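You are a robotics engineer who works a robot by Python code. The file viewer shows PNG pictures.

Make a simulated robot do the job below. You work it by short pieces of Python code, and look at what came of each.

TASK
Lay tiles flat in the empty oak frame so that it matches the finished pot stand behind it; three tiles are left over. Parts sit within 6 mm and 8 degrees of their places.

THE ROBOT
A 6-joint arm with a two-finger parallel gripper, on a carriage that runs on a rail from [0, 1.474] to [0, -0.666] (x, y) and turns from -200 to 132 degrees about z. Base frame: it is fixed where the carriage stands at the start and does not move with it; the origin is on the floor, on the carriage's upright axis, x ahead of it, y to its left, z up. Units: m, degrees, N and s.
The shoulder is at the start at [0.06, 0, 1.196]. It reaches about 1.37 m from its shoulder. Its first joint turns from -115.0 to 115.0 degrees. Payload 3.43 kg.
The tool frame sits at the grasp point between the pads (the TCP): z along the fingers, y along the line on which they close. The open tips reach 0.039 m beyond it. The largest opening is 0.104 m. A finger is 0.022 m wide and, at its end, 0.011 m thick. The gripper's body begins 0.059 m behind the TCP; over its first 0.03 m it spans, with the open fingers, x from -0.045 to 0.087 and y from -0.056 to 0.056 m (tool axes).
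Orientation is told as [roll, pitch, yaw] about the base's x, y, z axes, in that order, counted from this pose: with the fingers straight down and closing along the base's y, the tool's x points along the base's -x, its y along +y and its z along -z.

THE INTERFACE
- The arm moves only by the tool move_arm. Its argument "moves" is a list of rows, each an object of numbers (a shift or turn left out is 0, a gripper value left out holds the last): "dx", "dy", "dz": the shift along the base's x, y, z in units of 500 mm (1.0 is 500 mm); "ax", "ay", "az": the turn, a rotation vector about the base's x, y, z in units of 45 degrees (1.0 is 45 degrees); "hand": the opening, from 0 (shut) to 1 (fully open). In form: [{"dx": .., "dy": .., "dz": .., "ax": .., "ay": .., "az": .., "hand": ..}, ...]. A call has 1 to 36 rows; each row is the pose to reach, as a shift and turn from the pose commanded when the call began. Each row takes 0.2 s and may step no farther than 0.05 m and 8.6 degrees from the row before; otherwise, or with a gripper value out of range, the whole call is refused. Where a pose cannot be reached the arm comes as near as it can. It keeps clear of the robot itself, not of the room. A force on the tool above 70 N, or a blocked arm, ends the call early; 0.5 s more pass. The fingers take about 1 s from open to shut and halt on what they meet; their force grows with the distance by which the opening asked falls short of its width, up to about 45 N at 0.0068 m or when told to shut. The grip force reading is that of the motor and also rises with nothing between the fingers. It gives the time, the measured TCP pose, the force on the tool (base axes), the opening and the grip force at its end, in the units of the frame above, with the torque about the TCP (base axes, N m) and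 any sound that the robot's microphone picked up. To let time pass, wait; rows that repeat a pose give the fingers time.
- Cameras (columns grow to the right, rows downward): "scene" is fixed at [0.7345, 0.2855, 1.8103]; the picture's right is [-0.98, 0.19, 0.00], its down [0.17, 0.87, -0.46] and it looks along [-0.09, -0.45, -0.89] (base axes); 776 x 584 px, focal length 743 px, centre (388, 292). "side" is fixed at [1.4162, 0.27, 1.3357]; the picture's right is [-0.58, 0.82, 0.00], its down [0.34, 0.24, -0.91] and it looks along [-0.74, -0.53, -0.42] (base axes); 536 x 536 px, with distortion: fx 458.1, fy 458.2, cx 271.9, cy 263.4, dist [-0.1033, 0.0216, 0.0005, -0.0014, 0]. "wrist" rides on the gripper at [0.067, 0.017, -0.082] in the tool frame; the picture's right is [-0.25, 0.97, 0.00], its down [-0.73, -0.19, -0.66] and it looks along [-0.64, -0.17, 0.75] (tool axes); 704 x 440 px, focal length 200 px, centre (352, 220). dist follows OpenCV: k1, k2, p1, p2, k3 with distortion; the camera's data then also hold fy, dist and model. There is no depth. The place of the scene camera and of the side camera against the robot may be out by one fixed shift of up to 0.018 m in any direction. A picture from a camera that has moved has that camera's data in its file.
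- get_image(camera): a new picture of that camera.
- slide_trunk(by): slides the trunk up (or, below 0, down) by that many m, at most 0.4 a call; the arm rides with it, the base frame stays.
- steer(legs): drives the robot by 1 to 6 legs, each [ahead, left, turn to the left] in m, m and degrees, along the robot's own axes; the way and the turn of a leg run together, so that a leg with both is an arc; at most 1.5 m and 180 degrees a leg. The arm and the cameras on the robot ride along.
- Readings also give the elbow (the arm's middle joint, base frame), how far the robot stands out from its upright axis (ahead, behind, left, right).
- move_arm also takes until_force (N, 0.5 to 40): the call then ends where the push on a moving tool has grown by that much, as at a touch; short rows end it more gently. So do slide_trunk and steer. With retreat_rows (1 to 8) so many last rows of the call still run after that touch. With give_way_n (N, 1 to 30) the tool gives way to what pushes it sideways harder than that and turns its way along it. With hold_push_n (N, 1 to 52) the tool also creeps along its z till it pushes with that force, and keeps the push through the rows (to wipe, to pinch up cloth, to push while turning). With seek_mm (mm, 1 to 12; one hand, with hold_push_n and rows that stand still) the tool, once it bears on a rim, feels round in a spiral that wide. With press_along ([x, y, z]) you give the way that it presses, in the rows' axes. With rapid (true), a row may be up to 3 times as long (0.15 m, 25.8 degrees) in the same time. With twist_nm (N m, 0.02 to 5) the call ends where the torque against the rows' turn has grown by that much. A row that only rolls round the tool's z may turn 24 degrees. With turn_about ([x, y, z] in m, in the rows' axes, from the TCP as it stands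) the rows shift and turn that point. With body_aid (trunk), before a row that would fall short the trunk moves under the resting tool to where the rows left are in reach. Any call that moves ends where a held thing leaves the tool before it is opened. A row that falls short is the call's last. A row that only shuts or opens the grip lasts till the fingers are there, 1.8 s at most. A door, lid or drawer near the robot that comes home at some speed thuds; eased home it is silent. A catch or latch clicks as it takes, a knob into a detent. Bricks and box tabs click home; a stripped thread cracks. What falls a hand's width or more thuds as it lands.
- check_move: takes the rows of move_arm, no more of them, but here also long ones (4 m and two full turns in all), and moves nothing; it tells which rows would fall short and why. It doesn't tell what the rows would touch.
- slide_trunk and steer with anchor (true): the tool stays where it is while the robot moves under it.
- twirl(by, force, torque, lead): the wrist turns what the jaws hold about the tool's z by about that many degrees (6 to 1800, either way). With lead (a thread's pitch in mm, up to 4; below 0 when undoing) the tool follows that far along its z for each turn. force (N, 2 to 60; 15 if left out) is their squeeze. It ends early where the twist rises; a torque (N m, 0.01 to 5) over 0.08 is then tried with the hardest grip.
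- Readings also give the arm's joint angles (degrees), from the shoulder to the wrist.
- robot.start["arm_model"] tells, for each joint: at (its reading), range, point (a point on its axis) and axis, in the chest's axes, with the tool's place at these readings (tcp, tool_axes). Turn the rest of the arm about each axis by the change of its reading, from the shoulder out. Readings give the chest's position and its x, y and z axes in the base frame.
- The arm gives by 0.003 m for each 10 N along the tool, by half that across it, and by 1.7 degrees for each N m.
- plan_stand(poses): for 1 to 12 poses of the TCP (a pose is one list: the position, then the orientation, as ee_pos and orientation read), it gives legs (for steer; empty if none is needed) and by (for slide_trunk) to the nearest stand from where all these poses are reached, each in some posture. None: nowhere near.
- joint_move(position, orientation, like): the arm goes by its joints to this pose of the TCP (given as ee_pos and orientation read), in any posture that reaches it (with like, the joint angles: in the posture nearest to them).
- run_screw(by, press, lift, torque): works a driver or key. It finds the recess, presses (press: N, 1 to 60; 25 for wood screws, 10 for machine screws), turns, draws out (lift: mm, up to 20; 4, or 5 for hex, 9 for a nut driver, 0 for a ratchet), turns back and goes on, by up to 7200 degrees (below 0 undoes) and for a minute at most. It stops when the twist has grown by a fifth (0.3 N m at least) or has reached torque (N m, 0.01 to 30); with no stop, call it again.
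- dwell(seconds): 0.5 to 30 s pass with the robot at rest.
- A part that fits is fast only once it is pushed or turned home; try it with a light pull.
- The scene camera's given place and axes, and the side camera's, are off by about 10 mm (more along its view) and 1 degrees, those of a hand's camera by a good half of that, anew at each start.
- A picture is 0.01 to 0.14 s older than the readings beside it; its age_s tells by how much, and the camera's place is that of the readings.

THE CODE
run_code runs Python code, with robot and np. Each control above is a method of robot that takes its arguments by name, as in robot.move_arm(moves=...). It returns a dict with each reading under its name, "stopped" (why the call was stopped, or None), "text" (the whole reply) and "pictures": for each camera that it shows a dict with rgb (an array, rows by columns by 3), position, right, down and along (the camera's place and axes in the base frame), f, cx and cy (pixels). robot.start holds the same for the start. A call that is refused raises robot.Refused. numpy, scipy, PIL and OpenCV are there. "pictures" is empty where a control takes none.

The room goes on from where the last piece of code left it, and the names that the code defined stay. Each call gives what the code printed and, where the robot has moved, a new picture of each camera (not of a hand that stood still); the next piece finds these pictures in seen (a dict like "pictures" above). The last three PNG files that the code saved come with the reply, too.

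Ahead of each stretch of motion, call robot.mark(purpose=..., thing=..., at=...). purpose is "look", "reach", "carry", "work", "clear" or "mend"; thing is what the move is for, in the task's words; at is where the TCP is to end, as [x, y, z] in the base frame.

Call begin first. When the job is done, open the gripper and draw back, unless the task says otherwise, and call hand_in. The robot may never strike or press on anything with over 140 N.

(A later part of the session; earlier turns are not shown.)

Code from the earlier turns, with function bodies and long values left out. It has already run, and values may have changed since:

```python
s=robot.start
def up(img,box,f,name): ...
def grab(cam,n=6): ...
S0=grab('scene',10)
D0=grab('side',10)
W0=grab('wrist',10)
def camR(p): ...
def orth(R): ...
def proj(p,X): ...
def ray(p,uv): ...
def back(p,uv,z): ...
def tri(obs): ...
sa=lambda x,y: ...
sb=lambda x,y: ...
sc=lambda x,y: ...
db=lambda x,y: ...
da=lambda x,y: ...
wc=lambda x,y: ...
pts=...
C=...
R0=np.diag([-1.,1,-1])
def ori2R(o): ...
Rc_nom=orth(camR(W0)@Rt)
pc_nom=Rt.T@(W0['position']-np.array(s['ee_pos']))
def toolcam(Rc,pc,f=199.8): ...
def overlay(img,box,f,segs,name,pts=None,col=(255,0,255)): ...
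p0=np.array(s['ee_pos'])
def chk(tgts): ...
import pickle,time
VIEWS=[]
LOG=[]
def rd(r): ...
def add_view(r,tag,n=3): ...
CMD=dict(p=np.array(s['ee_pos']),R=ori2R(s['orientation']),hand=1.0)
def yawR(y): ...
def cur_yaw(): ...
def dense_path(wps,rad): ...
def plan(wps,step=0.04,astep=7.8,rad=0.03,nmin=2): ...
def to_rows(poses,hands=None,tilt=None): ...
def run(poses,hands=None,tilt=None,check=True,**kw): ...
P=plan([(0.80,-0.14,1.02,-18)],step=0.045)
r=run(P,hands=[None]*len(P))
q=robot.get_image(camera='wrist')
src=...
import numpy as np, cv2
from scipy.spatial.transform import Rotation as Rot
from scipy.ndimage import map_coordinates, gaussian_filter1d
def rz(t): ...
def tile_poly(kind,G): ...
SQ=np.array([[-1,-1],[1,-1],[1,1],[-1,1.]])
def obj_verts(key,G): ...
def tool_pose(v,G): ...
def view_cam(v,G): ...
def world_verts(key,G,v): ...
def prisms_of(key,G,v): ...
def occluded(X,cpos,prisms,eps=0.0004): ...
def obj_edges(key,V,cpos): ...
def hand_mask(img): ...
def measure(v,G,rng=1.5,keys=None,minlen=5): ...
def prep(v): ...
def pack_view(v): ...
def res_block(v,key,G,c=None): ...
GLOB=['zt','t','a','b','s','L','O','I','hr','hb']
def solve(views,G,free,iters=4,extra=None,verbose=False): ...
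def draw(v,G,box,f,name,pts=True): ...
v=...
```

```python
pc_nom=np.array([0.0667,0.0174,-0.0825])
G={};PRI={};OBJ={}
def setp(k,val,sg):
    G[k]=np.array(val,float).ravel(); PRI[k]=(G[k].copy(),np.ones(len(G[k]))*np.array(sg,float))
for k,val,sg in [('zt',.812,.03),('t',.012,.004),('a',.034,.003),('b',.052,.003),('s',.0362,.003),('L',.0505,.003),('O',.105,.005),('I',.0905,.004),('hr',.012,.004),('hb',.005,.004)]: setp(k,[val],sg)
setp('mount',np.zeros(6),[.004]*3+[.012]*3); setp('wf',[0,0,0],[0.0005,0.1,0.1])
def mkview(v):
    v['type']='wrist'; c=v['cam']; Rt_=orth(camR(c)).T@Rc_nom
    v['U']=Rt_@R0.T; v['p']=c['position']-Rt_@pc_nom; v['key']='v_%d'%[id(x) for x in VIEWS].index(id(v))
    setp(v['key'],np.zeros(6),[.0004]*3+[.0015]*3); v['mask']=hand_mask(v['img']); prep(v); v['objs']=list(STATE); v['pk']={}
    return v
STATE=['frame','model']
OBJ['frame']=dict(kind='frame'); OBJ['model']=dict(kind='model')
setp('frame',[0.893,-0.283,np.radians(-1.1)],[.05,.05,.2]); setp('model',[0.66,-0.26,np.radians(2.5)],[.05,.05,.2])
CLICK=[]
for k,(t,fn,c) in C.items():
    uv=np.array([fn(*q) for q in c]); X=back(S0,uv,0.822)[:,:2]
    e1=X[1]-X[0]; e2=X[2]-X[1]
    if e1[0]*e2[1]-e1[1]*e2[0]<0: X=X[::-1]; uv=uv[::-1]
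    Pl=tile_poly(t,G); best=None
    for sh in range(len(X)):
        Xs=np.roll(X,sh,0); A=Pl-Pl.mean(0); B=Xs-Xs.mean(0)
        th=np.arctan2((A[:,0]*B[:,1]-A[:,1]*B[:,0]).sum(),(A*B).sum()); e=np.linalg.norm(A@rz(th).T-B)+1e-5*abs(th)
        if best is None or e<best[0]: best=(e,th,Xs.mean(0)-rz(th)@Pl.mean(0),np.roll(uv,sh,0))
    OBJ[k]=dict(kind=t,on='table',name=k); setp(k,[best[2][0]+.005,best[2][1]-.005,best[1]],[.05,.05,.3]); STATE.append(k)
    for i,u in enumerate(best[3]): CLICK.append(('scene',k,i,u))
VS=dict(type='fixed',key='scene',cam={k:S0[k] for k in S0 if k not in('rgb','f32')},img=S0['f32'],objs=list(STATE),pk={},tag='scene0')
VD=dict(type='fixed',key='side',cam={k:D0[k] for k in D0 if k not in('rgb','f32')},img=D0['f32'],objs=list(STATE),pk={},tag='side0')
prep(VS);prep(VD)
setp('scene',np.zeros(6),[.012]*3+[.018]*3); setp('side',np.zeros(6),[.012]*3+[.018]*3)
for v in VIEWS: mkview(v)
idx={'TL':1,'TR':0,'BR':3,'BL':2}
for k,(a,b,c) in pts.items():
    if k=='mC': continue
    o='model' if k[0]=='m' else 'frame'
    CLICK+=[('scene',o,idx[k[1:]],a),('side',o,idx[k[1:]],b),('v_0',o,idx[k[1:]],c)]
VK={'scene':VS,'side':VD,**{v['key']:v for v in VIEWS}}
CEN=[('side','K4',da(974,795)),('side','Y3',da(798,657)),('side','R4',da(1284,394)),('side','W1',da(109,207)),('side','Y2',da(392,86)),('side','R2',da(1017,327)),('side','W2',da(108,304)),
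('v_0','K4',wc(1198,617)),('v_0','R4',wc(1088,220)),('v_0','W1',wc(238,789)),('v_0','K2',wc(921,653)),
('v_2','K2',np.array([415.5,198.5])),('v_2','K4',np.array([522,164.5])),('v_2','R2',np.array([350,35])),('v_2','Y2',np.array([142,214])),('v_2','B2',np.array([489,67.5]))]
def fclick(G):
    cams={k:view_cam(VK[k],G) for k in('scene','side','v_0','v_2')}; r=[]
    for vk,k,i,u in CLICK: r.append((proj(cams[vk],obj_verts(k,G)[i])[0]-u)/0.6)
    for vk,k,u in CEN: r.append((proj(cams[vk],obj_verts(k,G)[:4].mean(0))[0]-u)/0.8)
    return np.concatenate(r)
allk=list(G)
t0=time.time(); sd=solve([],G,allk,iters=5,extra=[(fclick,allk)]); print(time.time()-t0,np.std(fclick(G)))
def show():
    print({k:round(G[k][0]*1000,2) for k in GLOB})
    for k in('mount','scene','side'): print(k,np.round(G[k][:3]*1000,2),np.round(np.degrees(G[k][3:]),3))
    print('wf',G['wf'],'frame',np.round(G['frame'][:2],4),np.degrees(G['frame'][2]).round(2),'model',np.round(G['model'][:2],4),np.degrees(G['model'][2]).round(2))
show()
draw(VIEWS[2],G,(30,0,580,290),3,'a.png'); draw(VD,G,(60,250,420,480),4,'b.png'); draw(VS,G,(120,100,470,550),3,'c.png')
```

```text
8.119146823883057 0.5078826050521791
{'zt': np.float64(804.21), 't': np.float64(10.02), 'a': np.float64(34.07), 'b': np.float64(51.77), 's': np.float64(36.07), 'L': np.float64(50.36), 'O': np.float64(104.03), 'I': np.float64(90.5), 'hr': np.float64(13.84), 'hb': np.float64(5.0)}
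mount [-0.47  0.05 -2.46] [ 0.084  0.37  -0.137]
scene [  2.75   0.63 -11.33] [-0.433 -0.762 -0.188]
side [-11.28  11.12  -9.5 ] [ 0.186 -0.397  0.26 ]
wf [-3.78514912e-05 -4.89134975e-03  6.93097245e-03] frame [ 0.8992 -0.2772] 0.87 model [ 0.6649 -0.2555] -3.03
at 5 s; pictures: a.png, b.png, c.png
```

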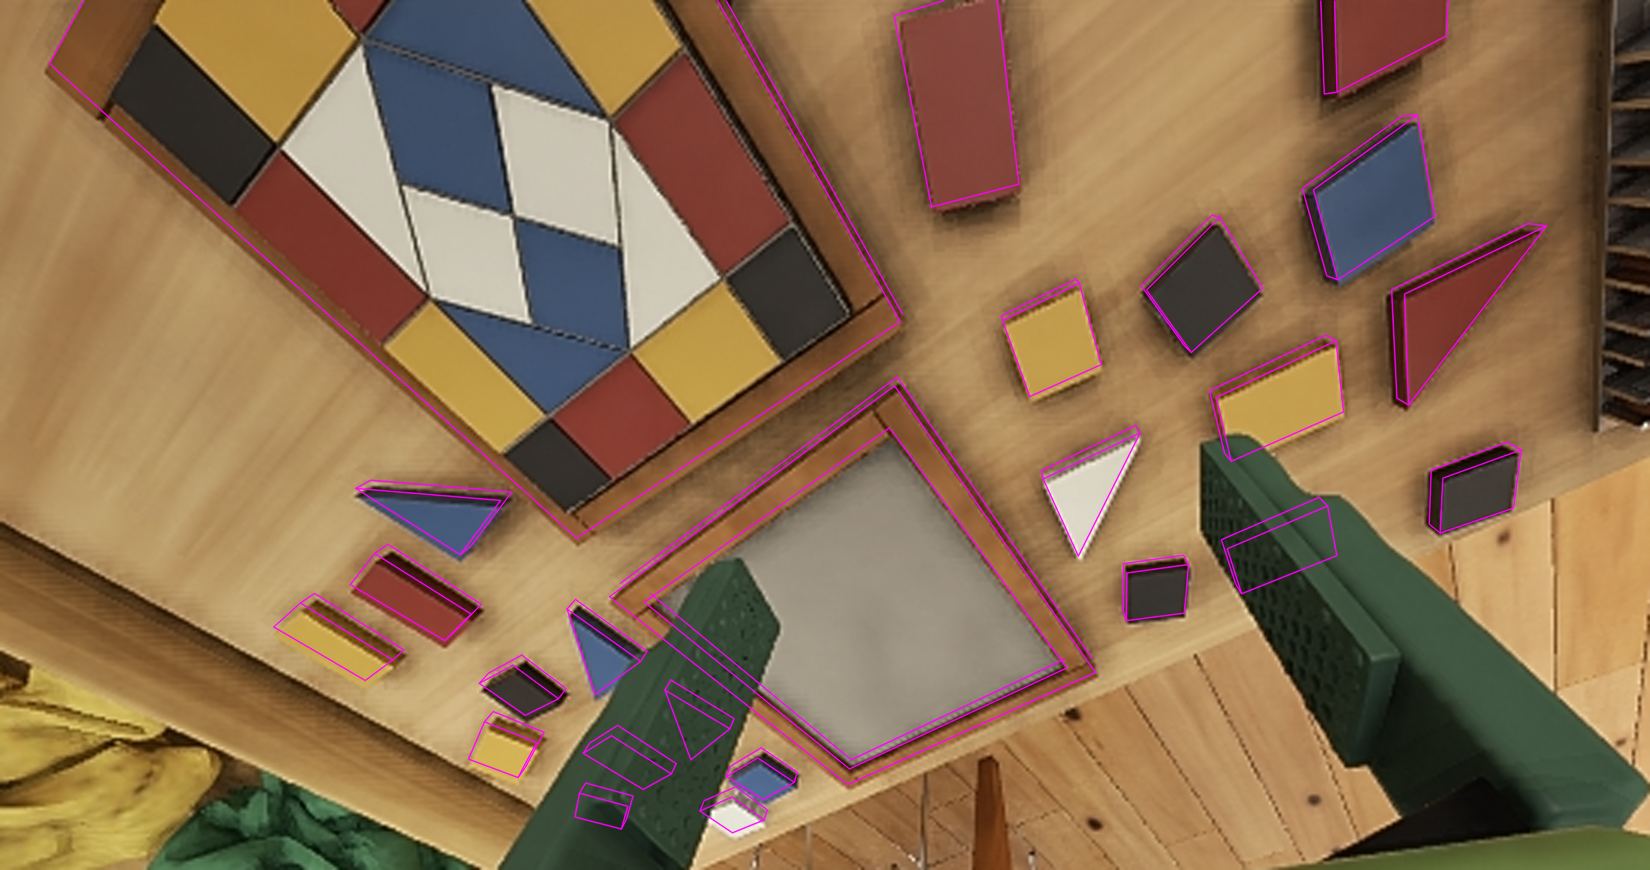

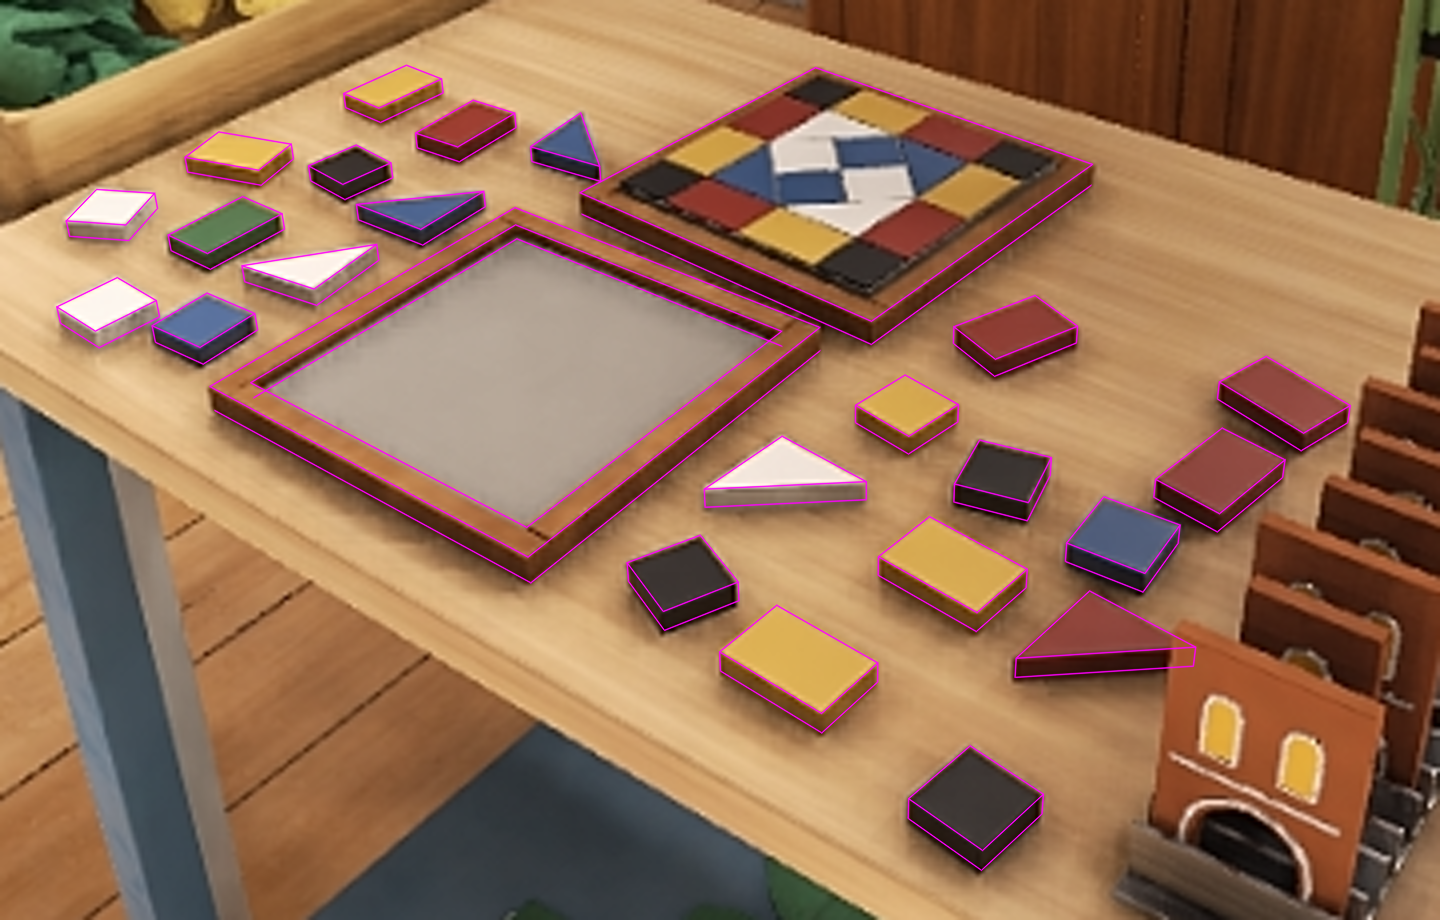

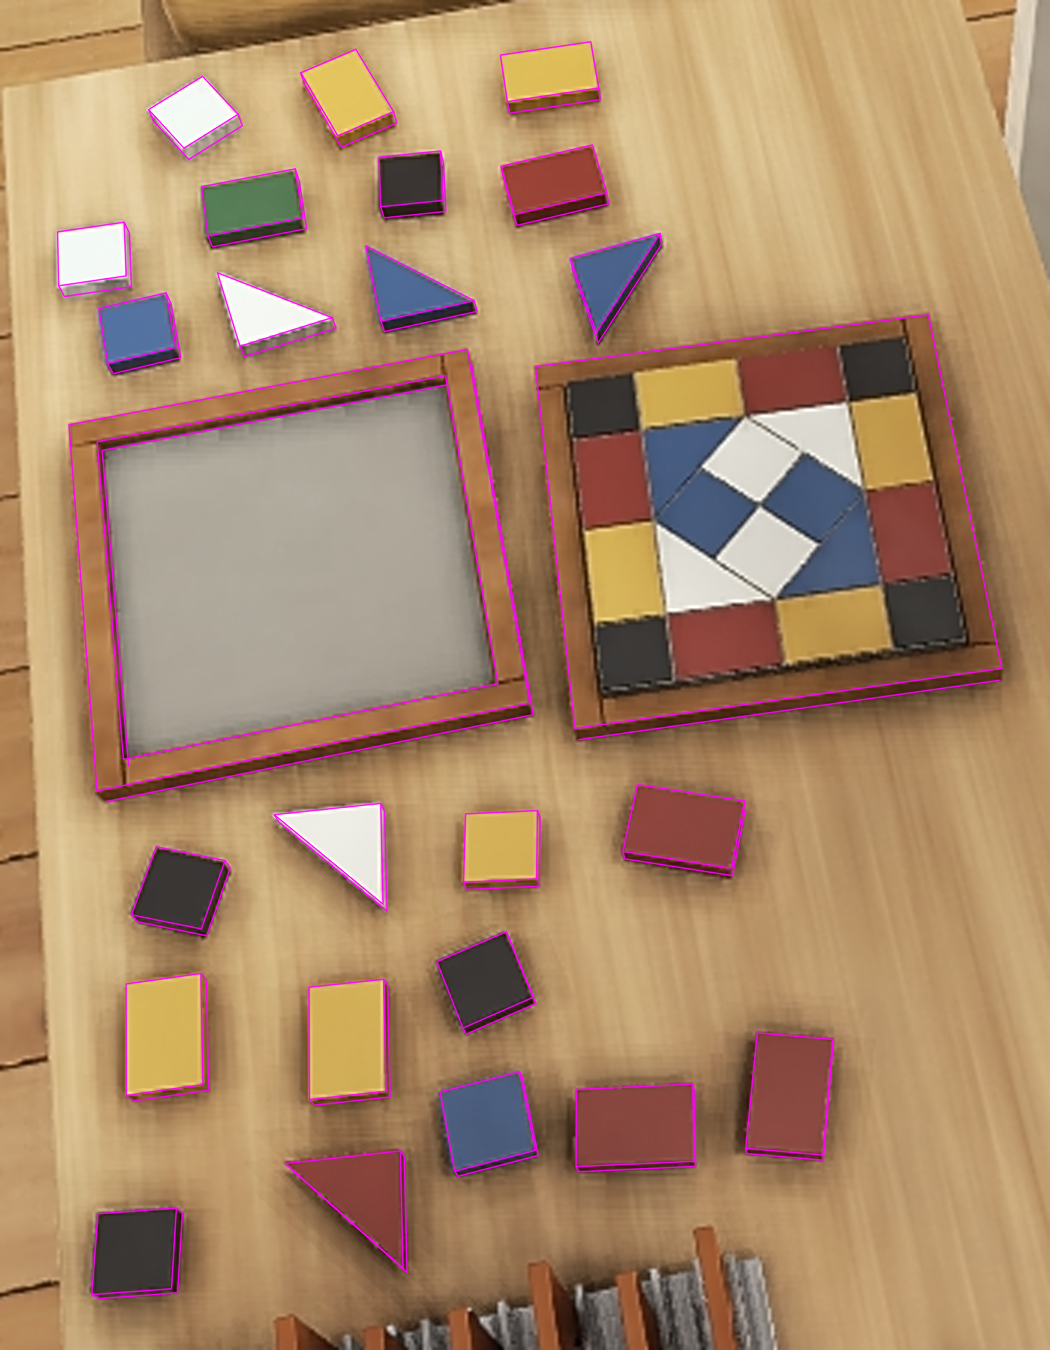

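```python
G['t'][0]=0.011; G['I'][0]=0.089; G['hb'][0]=0.007; G['zt'][0]-=0.001
m=np.zeros((536,536),bool); m[395:,350:]=True; VD['mask']=m
ALL=[VS,VD]+VIEWS
def refit(views,free,rngs=(2,1.2),iters=3,mviews=None,extra=None):
    for rg in rngs:
        for v in (mviews if mviews is not None else views): v['M']=measure(v,G,rg); pack_view(v)
        sd=solve(views,G,free,iters=iters,extra=extra)
    return sd
def stats(views):
    for v in views:
        if not v['pk']: continue
        r=np.concatenate([res_block(v,k,G)*v['pk'][k][5] for k in v['pk']])
        print(v['tag'],len(r),'med px %.2f'%np.median(np.abs(r)),np.round(G[v['key']][:3]*1000,2),np.round(np.degrees(G[v['key']][3:]),3))
t0=time.time(); sd=refit(ALL,list(G),rngs=(2,1.5,1.2)); print(time.time()-t0)
show(); stats(ALL); print({k:np.round(sd[k]*1000,2) for k in GLOB+['mount','frame','K2']})
draw(VIEWS[2],G,(30,0,580,290),3,'a.png'); draw(VD,G,(60,250,420,480),4,'b.png')
```

```text
8.87690281867981
{'zt': np.float64(798.31), 't': np.float64(12.41), 'a': np.float64(34.41), 'b': np.float64(52.64), 's': np.float64(36.82), 'L': np.float64(51.58), 'O': np.float64(105.97), 'I': np.float64(91.84), 'hr': np.float64(16.03), 'hb': np.float64(8.03)}
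mount [ 0.9  -1.06 -1.32] [-0.3    0.381  0.055]
scene [ 0.59  9.07 -3.58] [-0.573 -0.998 -0.309]
side [-1.11 15.81 -6.19] [ 0.178 -0.413  0.175]
wf [-0.00019987  0.0214461   0.05345708] frame [ 0.9022 -0.2798] 0.62 model [ 0.6647 -0.2567] -3.16
scene0 210 med px 0.07 [ 0.59  9.07 -3.58] [-0.573 -0.998 -0.309]
side0 286 med px 0.07 [-1.11 15.81 -6.19] [ 0.178 -0.413  0.175]
start 56 med px 0.09 [-0.04  0.   -0.08] [-0.025  0.021  0.028]
afterSteer 65 med px 0.11 [-0.03  0.02 -0.07] [ 0.031  0.025 -0.024]
way1 203 med px 0.09 [ 0.05 -0.05  0.16] [-0.008 -0.04  -0.005]
{'zt': array([3.7]), 't': array([0.08]), 'a': array([0.09]), 'b': array([0.15]), 's': array([0.13]), 'L': array([0.19]), 'O': array([0.2]), 'I': array([0.2]), 'hr': array([0.15]), 'hb': array([0.3]), 'mount': array([3.22, 3.12, 3.6 , 1.18, 1.14, 2.43]), 'frame': array([3.1 , 3.02, 2.82]), 'K2': array([ 3.28,  3.16, 11.46])}
at 5 s; pictures: a.png, b.png
```

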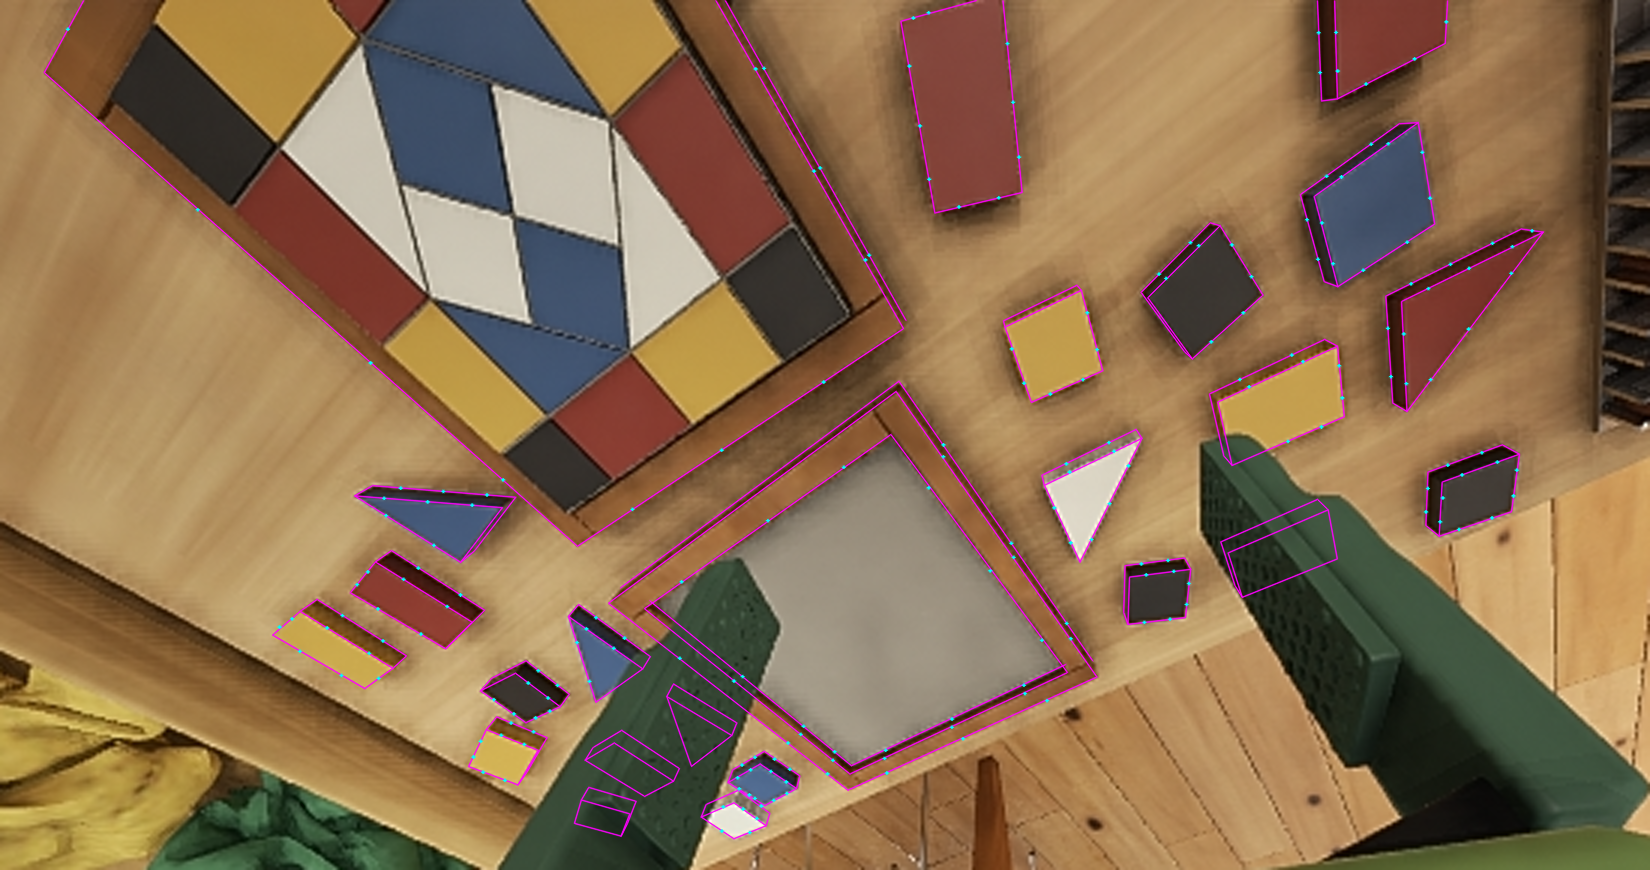

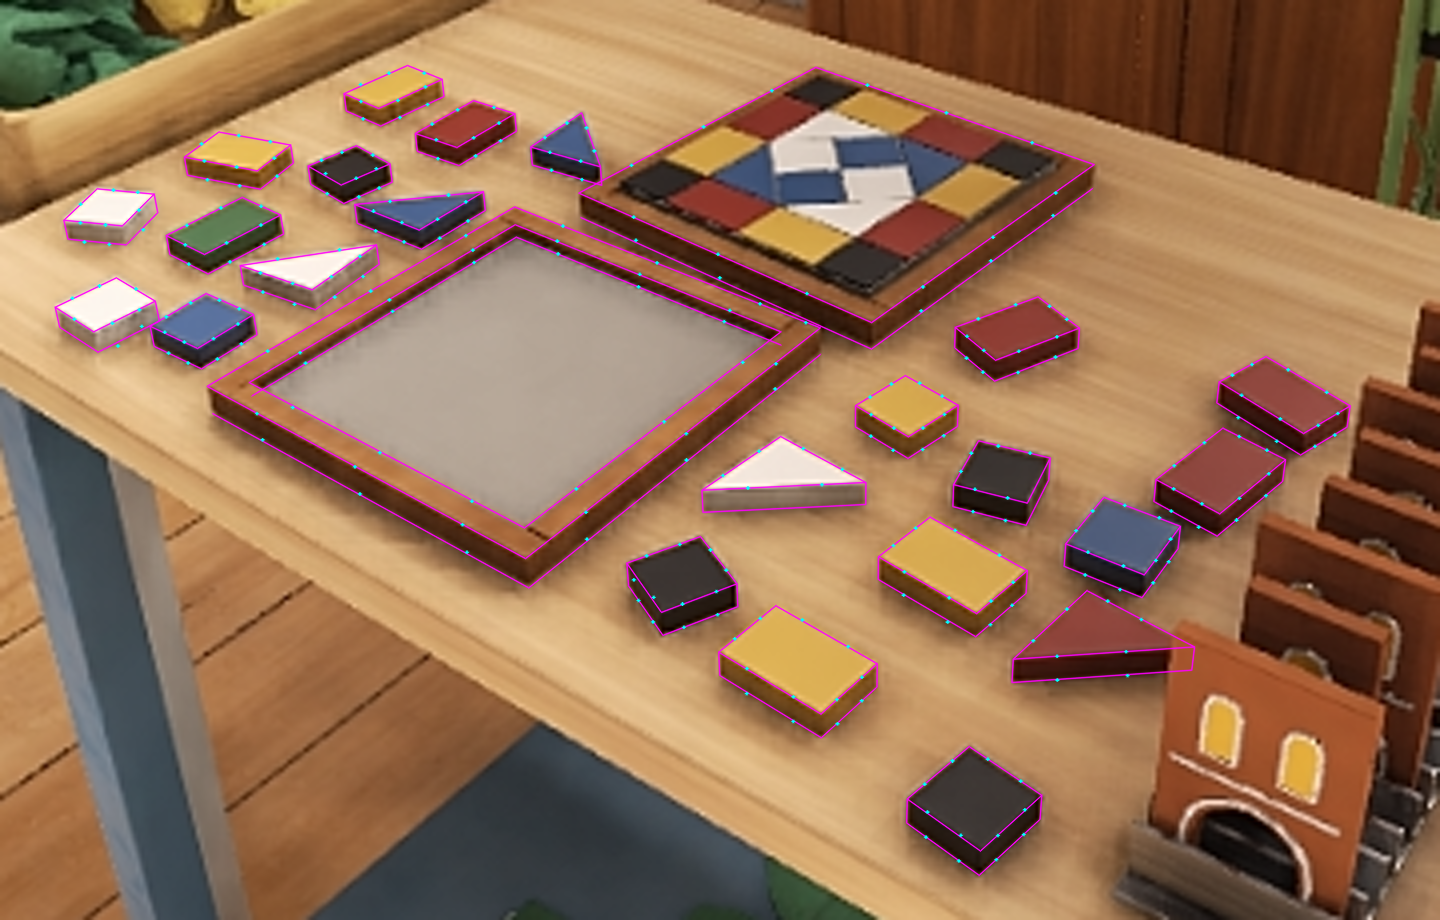

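```python
print(G['K2'],np.degrees(G['K2'][2]))
k2=G['K2']; yw=(np.degrees(k2[2])+45)%90-45
robot.mark(purpose='reach',thing='black corner tile',at=[float(k2[0]),float(k2[1]),0.86])
P=plan([(k2[0],k2[1],0.935,yw),(k2[0],k2[1],0.895,yw)],rad=0.04); print(len(P))
hs=[max(0.46,1-0.54*(i+1)/(len(P)-3)) for i in range(len(P))]
r=run(P,hands=hs); print(r['text'])
v=mkview(add_view(r,'hovK2'))
def fixed_view(cam,tag,n=3):
    p=grab(cam,n); v=dict(type='fixed',key=cam,cam={k:p[k] for k in p if k not in('rgb','f32')},img=p['f32'],objs=list(STATE),pk={},tag=tag); prep(v); return v
vd=fixed_view('side','hovK2'); vs=fixed_view('scene','hovK2')
draw(v,G,(130,0,580,290),3,'a.png'); draw(vd,G,(170,290,310,430),8,'b.png'); draw(vs,G,(110,300,270,450),7,'c.png')
```

```text
[ 0.97256714 -0.11654653 -0.42661212] -24.44307383541868
9
t: 7.4
ee_pos: [0.9708, -0.116, 0.8971]
orientation: [-0.1, -0.1, -24.5]
wrist_force: [0.9, 0.9, 1.1]
wrist_torque: [0.0, 0.01, 0.01]
gripper_width: 0.0478
grip_force: 0.0
joint angles: [-3.7, 62.0, 0.0, 86.3, -0.2, 31.7, 28.3]
elbow: [0.6905, -0.1353, 1.4771]
joints allow a turn about the tool's z of: [140.0, -200.0]
trunk travel left (down, up): [-0.811, 0.179]
robot x, y, heading: [0.0, -0.1763, 0.2]
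stands out: [1.032, 0.267, 1.88, 0.721]
chest position: [-0.0014, -0.175, 1.1962]
chest axes: [[1.0, 0.0014, 0.0001], [-0.0014, 1.0, 0.0], [-0.0001, 0.0, 1.0]]
at 7 s; pictures: scene, wrist, side, a.png, b.png, c.png
```

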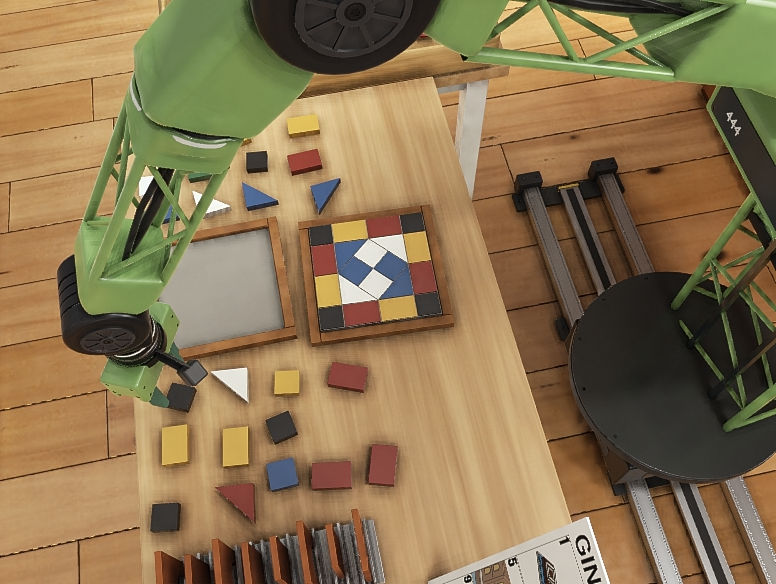

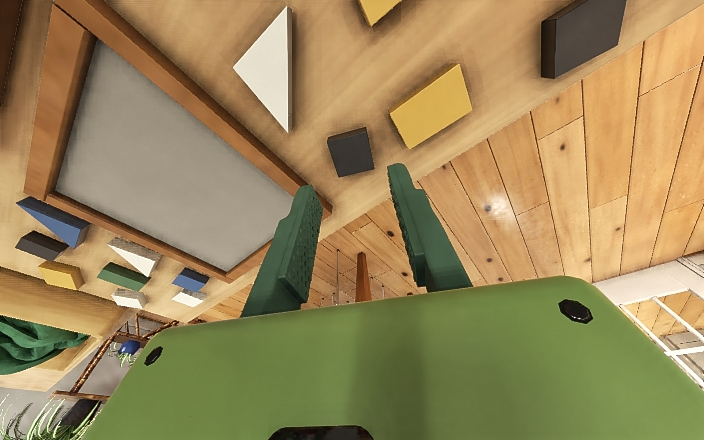

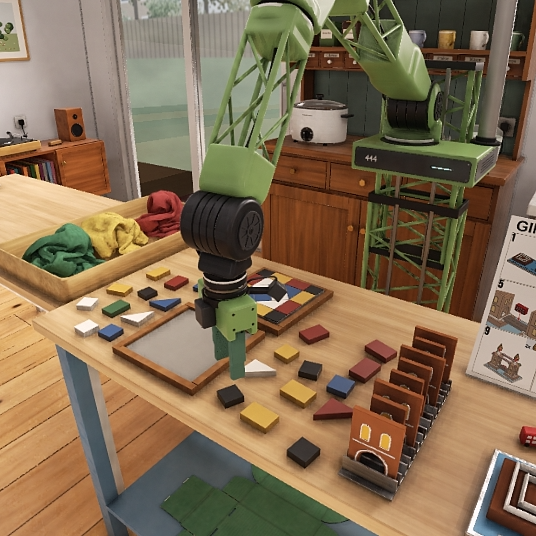

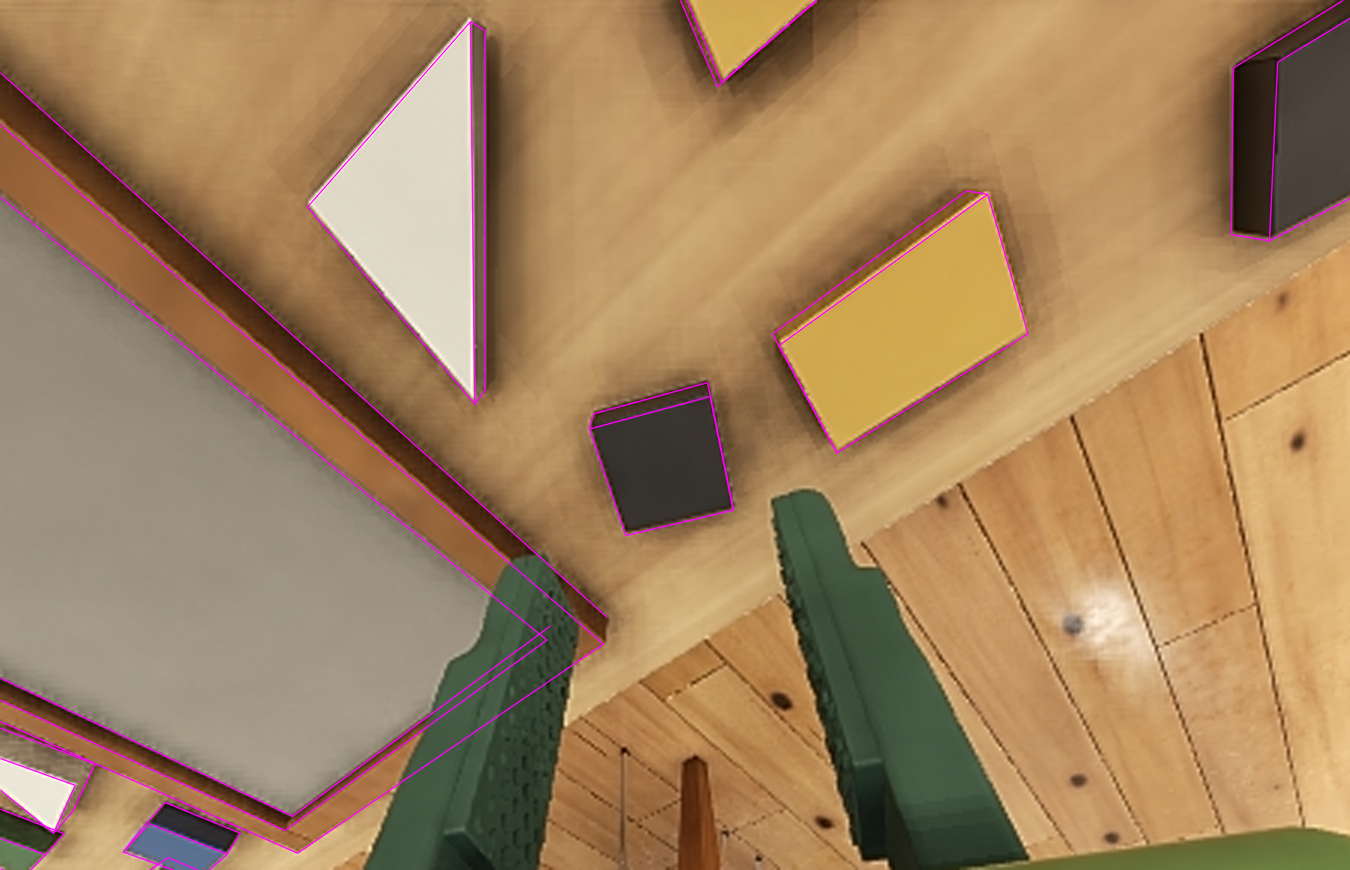

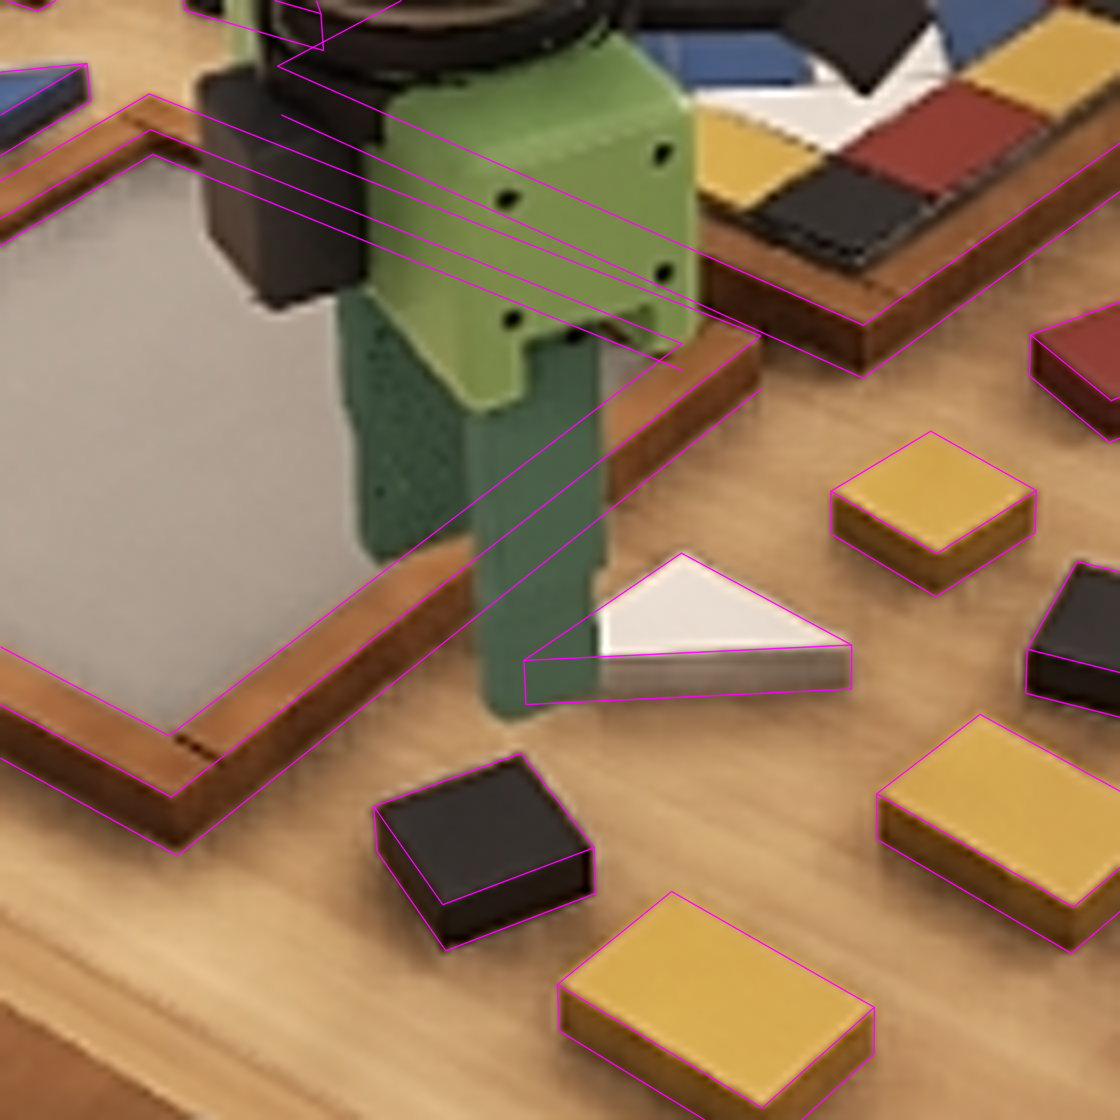

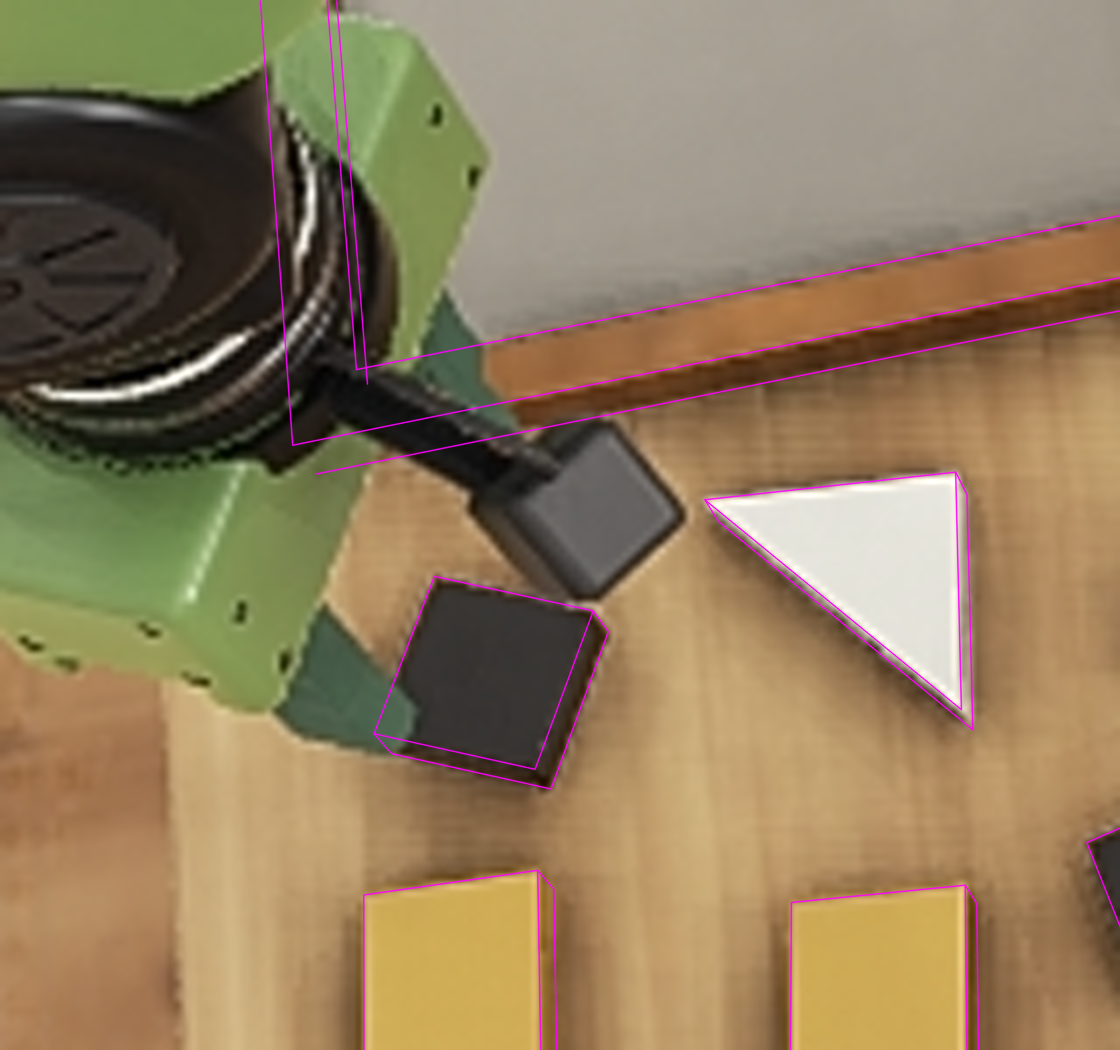

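```python
ALL=[VS,VD]+VIEWS
sd=refit(ALL,list(G),rngs=(2,1.2))
show(); stats(ALL); print({k:np.round(sd[k]*1000,2) for k in ['zt','mount','frame','K2']})
for v in VIEWS: print(v['tag'],np.round((v['p']-v['r']['ee_pos'])*1000,2),np.round(Rot.from_matrix(v['U']).as_euler('xyz',degrees=True),2),v['r']['orientation'])
print(CMD['p'],VIEWS[-1]['p'])
def finger_segs(c,p,U,w,zt=0.039,wx=0.010,th=0.009,dx=0,dy=0,ztop=-0.031):
    segs=[]
    for sg in(-1,1):
        T=lambda x,y,z:proj(c,p+U@R0@np.array([x+dx,sg*y+dy,z]))[0]
        b=[T(wx,w/2,zt),T(wx,w/2+th,zt),T(-wx,w/2+th,zt),T(-wx,w/2,zt)]
        t=[T(wx,w/2,ztop),T(wx,w/2+th,0.02),T(-wx,w/2+th,0.02),T(-wx,w/2,ztop)]
        segs+=[(b[i],b[(i+1)%4]) for i in range(4)]+[(b[i],t[i]) for i in range(4)]+[(t[0],t[3])]
    return segs
v=VIEWS[-1]; p,U=tool_pose(v,G); u8=lambda x:np.clip(x,0,255).astype(np.uint8)
overlay(u8(v['img']),(260,150,450,320),7,finger_segs(view_cam(v,G),p,U,0.0478),'a.png')
overlay(u8(vd['img']),(200,330,260,395),16,finger_segs(view_cam(vd,G),p,U,0.0478),'b.png')
v=VIEWS[-2]; p,U=tool_pose(v,G)
overlay(u8(v['img']),(220,130,510,300),5,finger_segs(view_cam(v,G),p,U,0.1043),'c.png')
```

```text
{'zt': np.float64(797.89), 't': np.float64(12.47), 'a': np.float64(34.37), 'b': np.float64(52.61), 's': np.float64(36.85), 'L': np.float64(51.6), 'O': np.float64(105.96), 'I': np.float64(92.17), 'hr': np.float64(16.22), 'hb': np.float64(7.42)}
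mount [ 1.1   0.12 -1.19] [-0.308  0.38   0.029]
scene [ 0.46 10.1  -3.08] [-0.537 -0.99  -0.276]
side [-0.85 17.58 -6.52] [ 0.186 -0.395  0.199]
wf [-0.00027962  0.01220138  0.05925413] frame [ 0.9026 -0.2785] 0.7 model [ 0.6648 -0.2553] -3.11
scene0 210 med px 0.08 [ 0.46 10.1  -3.08] [-0.537 -0.99  -0.276]
side0 287 med px 0.07 [-0.85 17.58 -6.52] [ 0.186 -0.395  0.199]
start 54 med px 0.09 [-0.05 -0.01 -0.08] [-0.03   0.028  0.031]
afterSteer 65 med px 0.11 [-0.02 -0.01 -0.09] [ 0.025  0.025 -0.026]
way1 203 med px 0.09 [-0.1   0.08  0.03] [ 0.    -0.035  0.003]
hovK2 183 med px 0.12 [ 0.15 -0.09  0.16] [-0.001 -0.014 -0.008]
{'zt': array([3.64]), 'mount': array([3.12, 2.87, 3.59, 0.92, 0.97, 2.13]), 'frame': array([2.9 , 2.67, 2.27]), 'K2': array([3.13, 2.81, 7.49])}
start [ 0.14 -0.19  0.48] [-0.1  0.3 -7. ] [-0.1, 0.3, -7.0]
afterSteer [ 0.   -0.28  1.33] [-0.18  0.28 -6.88] [-0.1, 0.3, -6.9]
way1 [ 0.28  0.42 -0.2 ] [  0.12   0.23 -18.19] [0.2, 0.2, -18.2]
hovK2 [ 0.26  2.27 -1.08] [ -0.18  -0.06 -24.36] [-0.1, -0.1, -24.5]
[ 0.97256714 -0.11654653  0.895     ] [ 0.97106242 -0.11372605  0.89602442]
at 7 s; pictures: a.png, b.png, c.png
```

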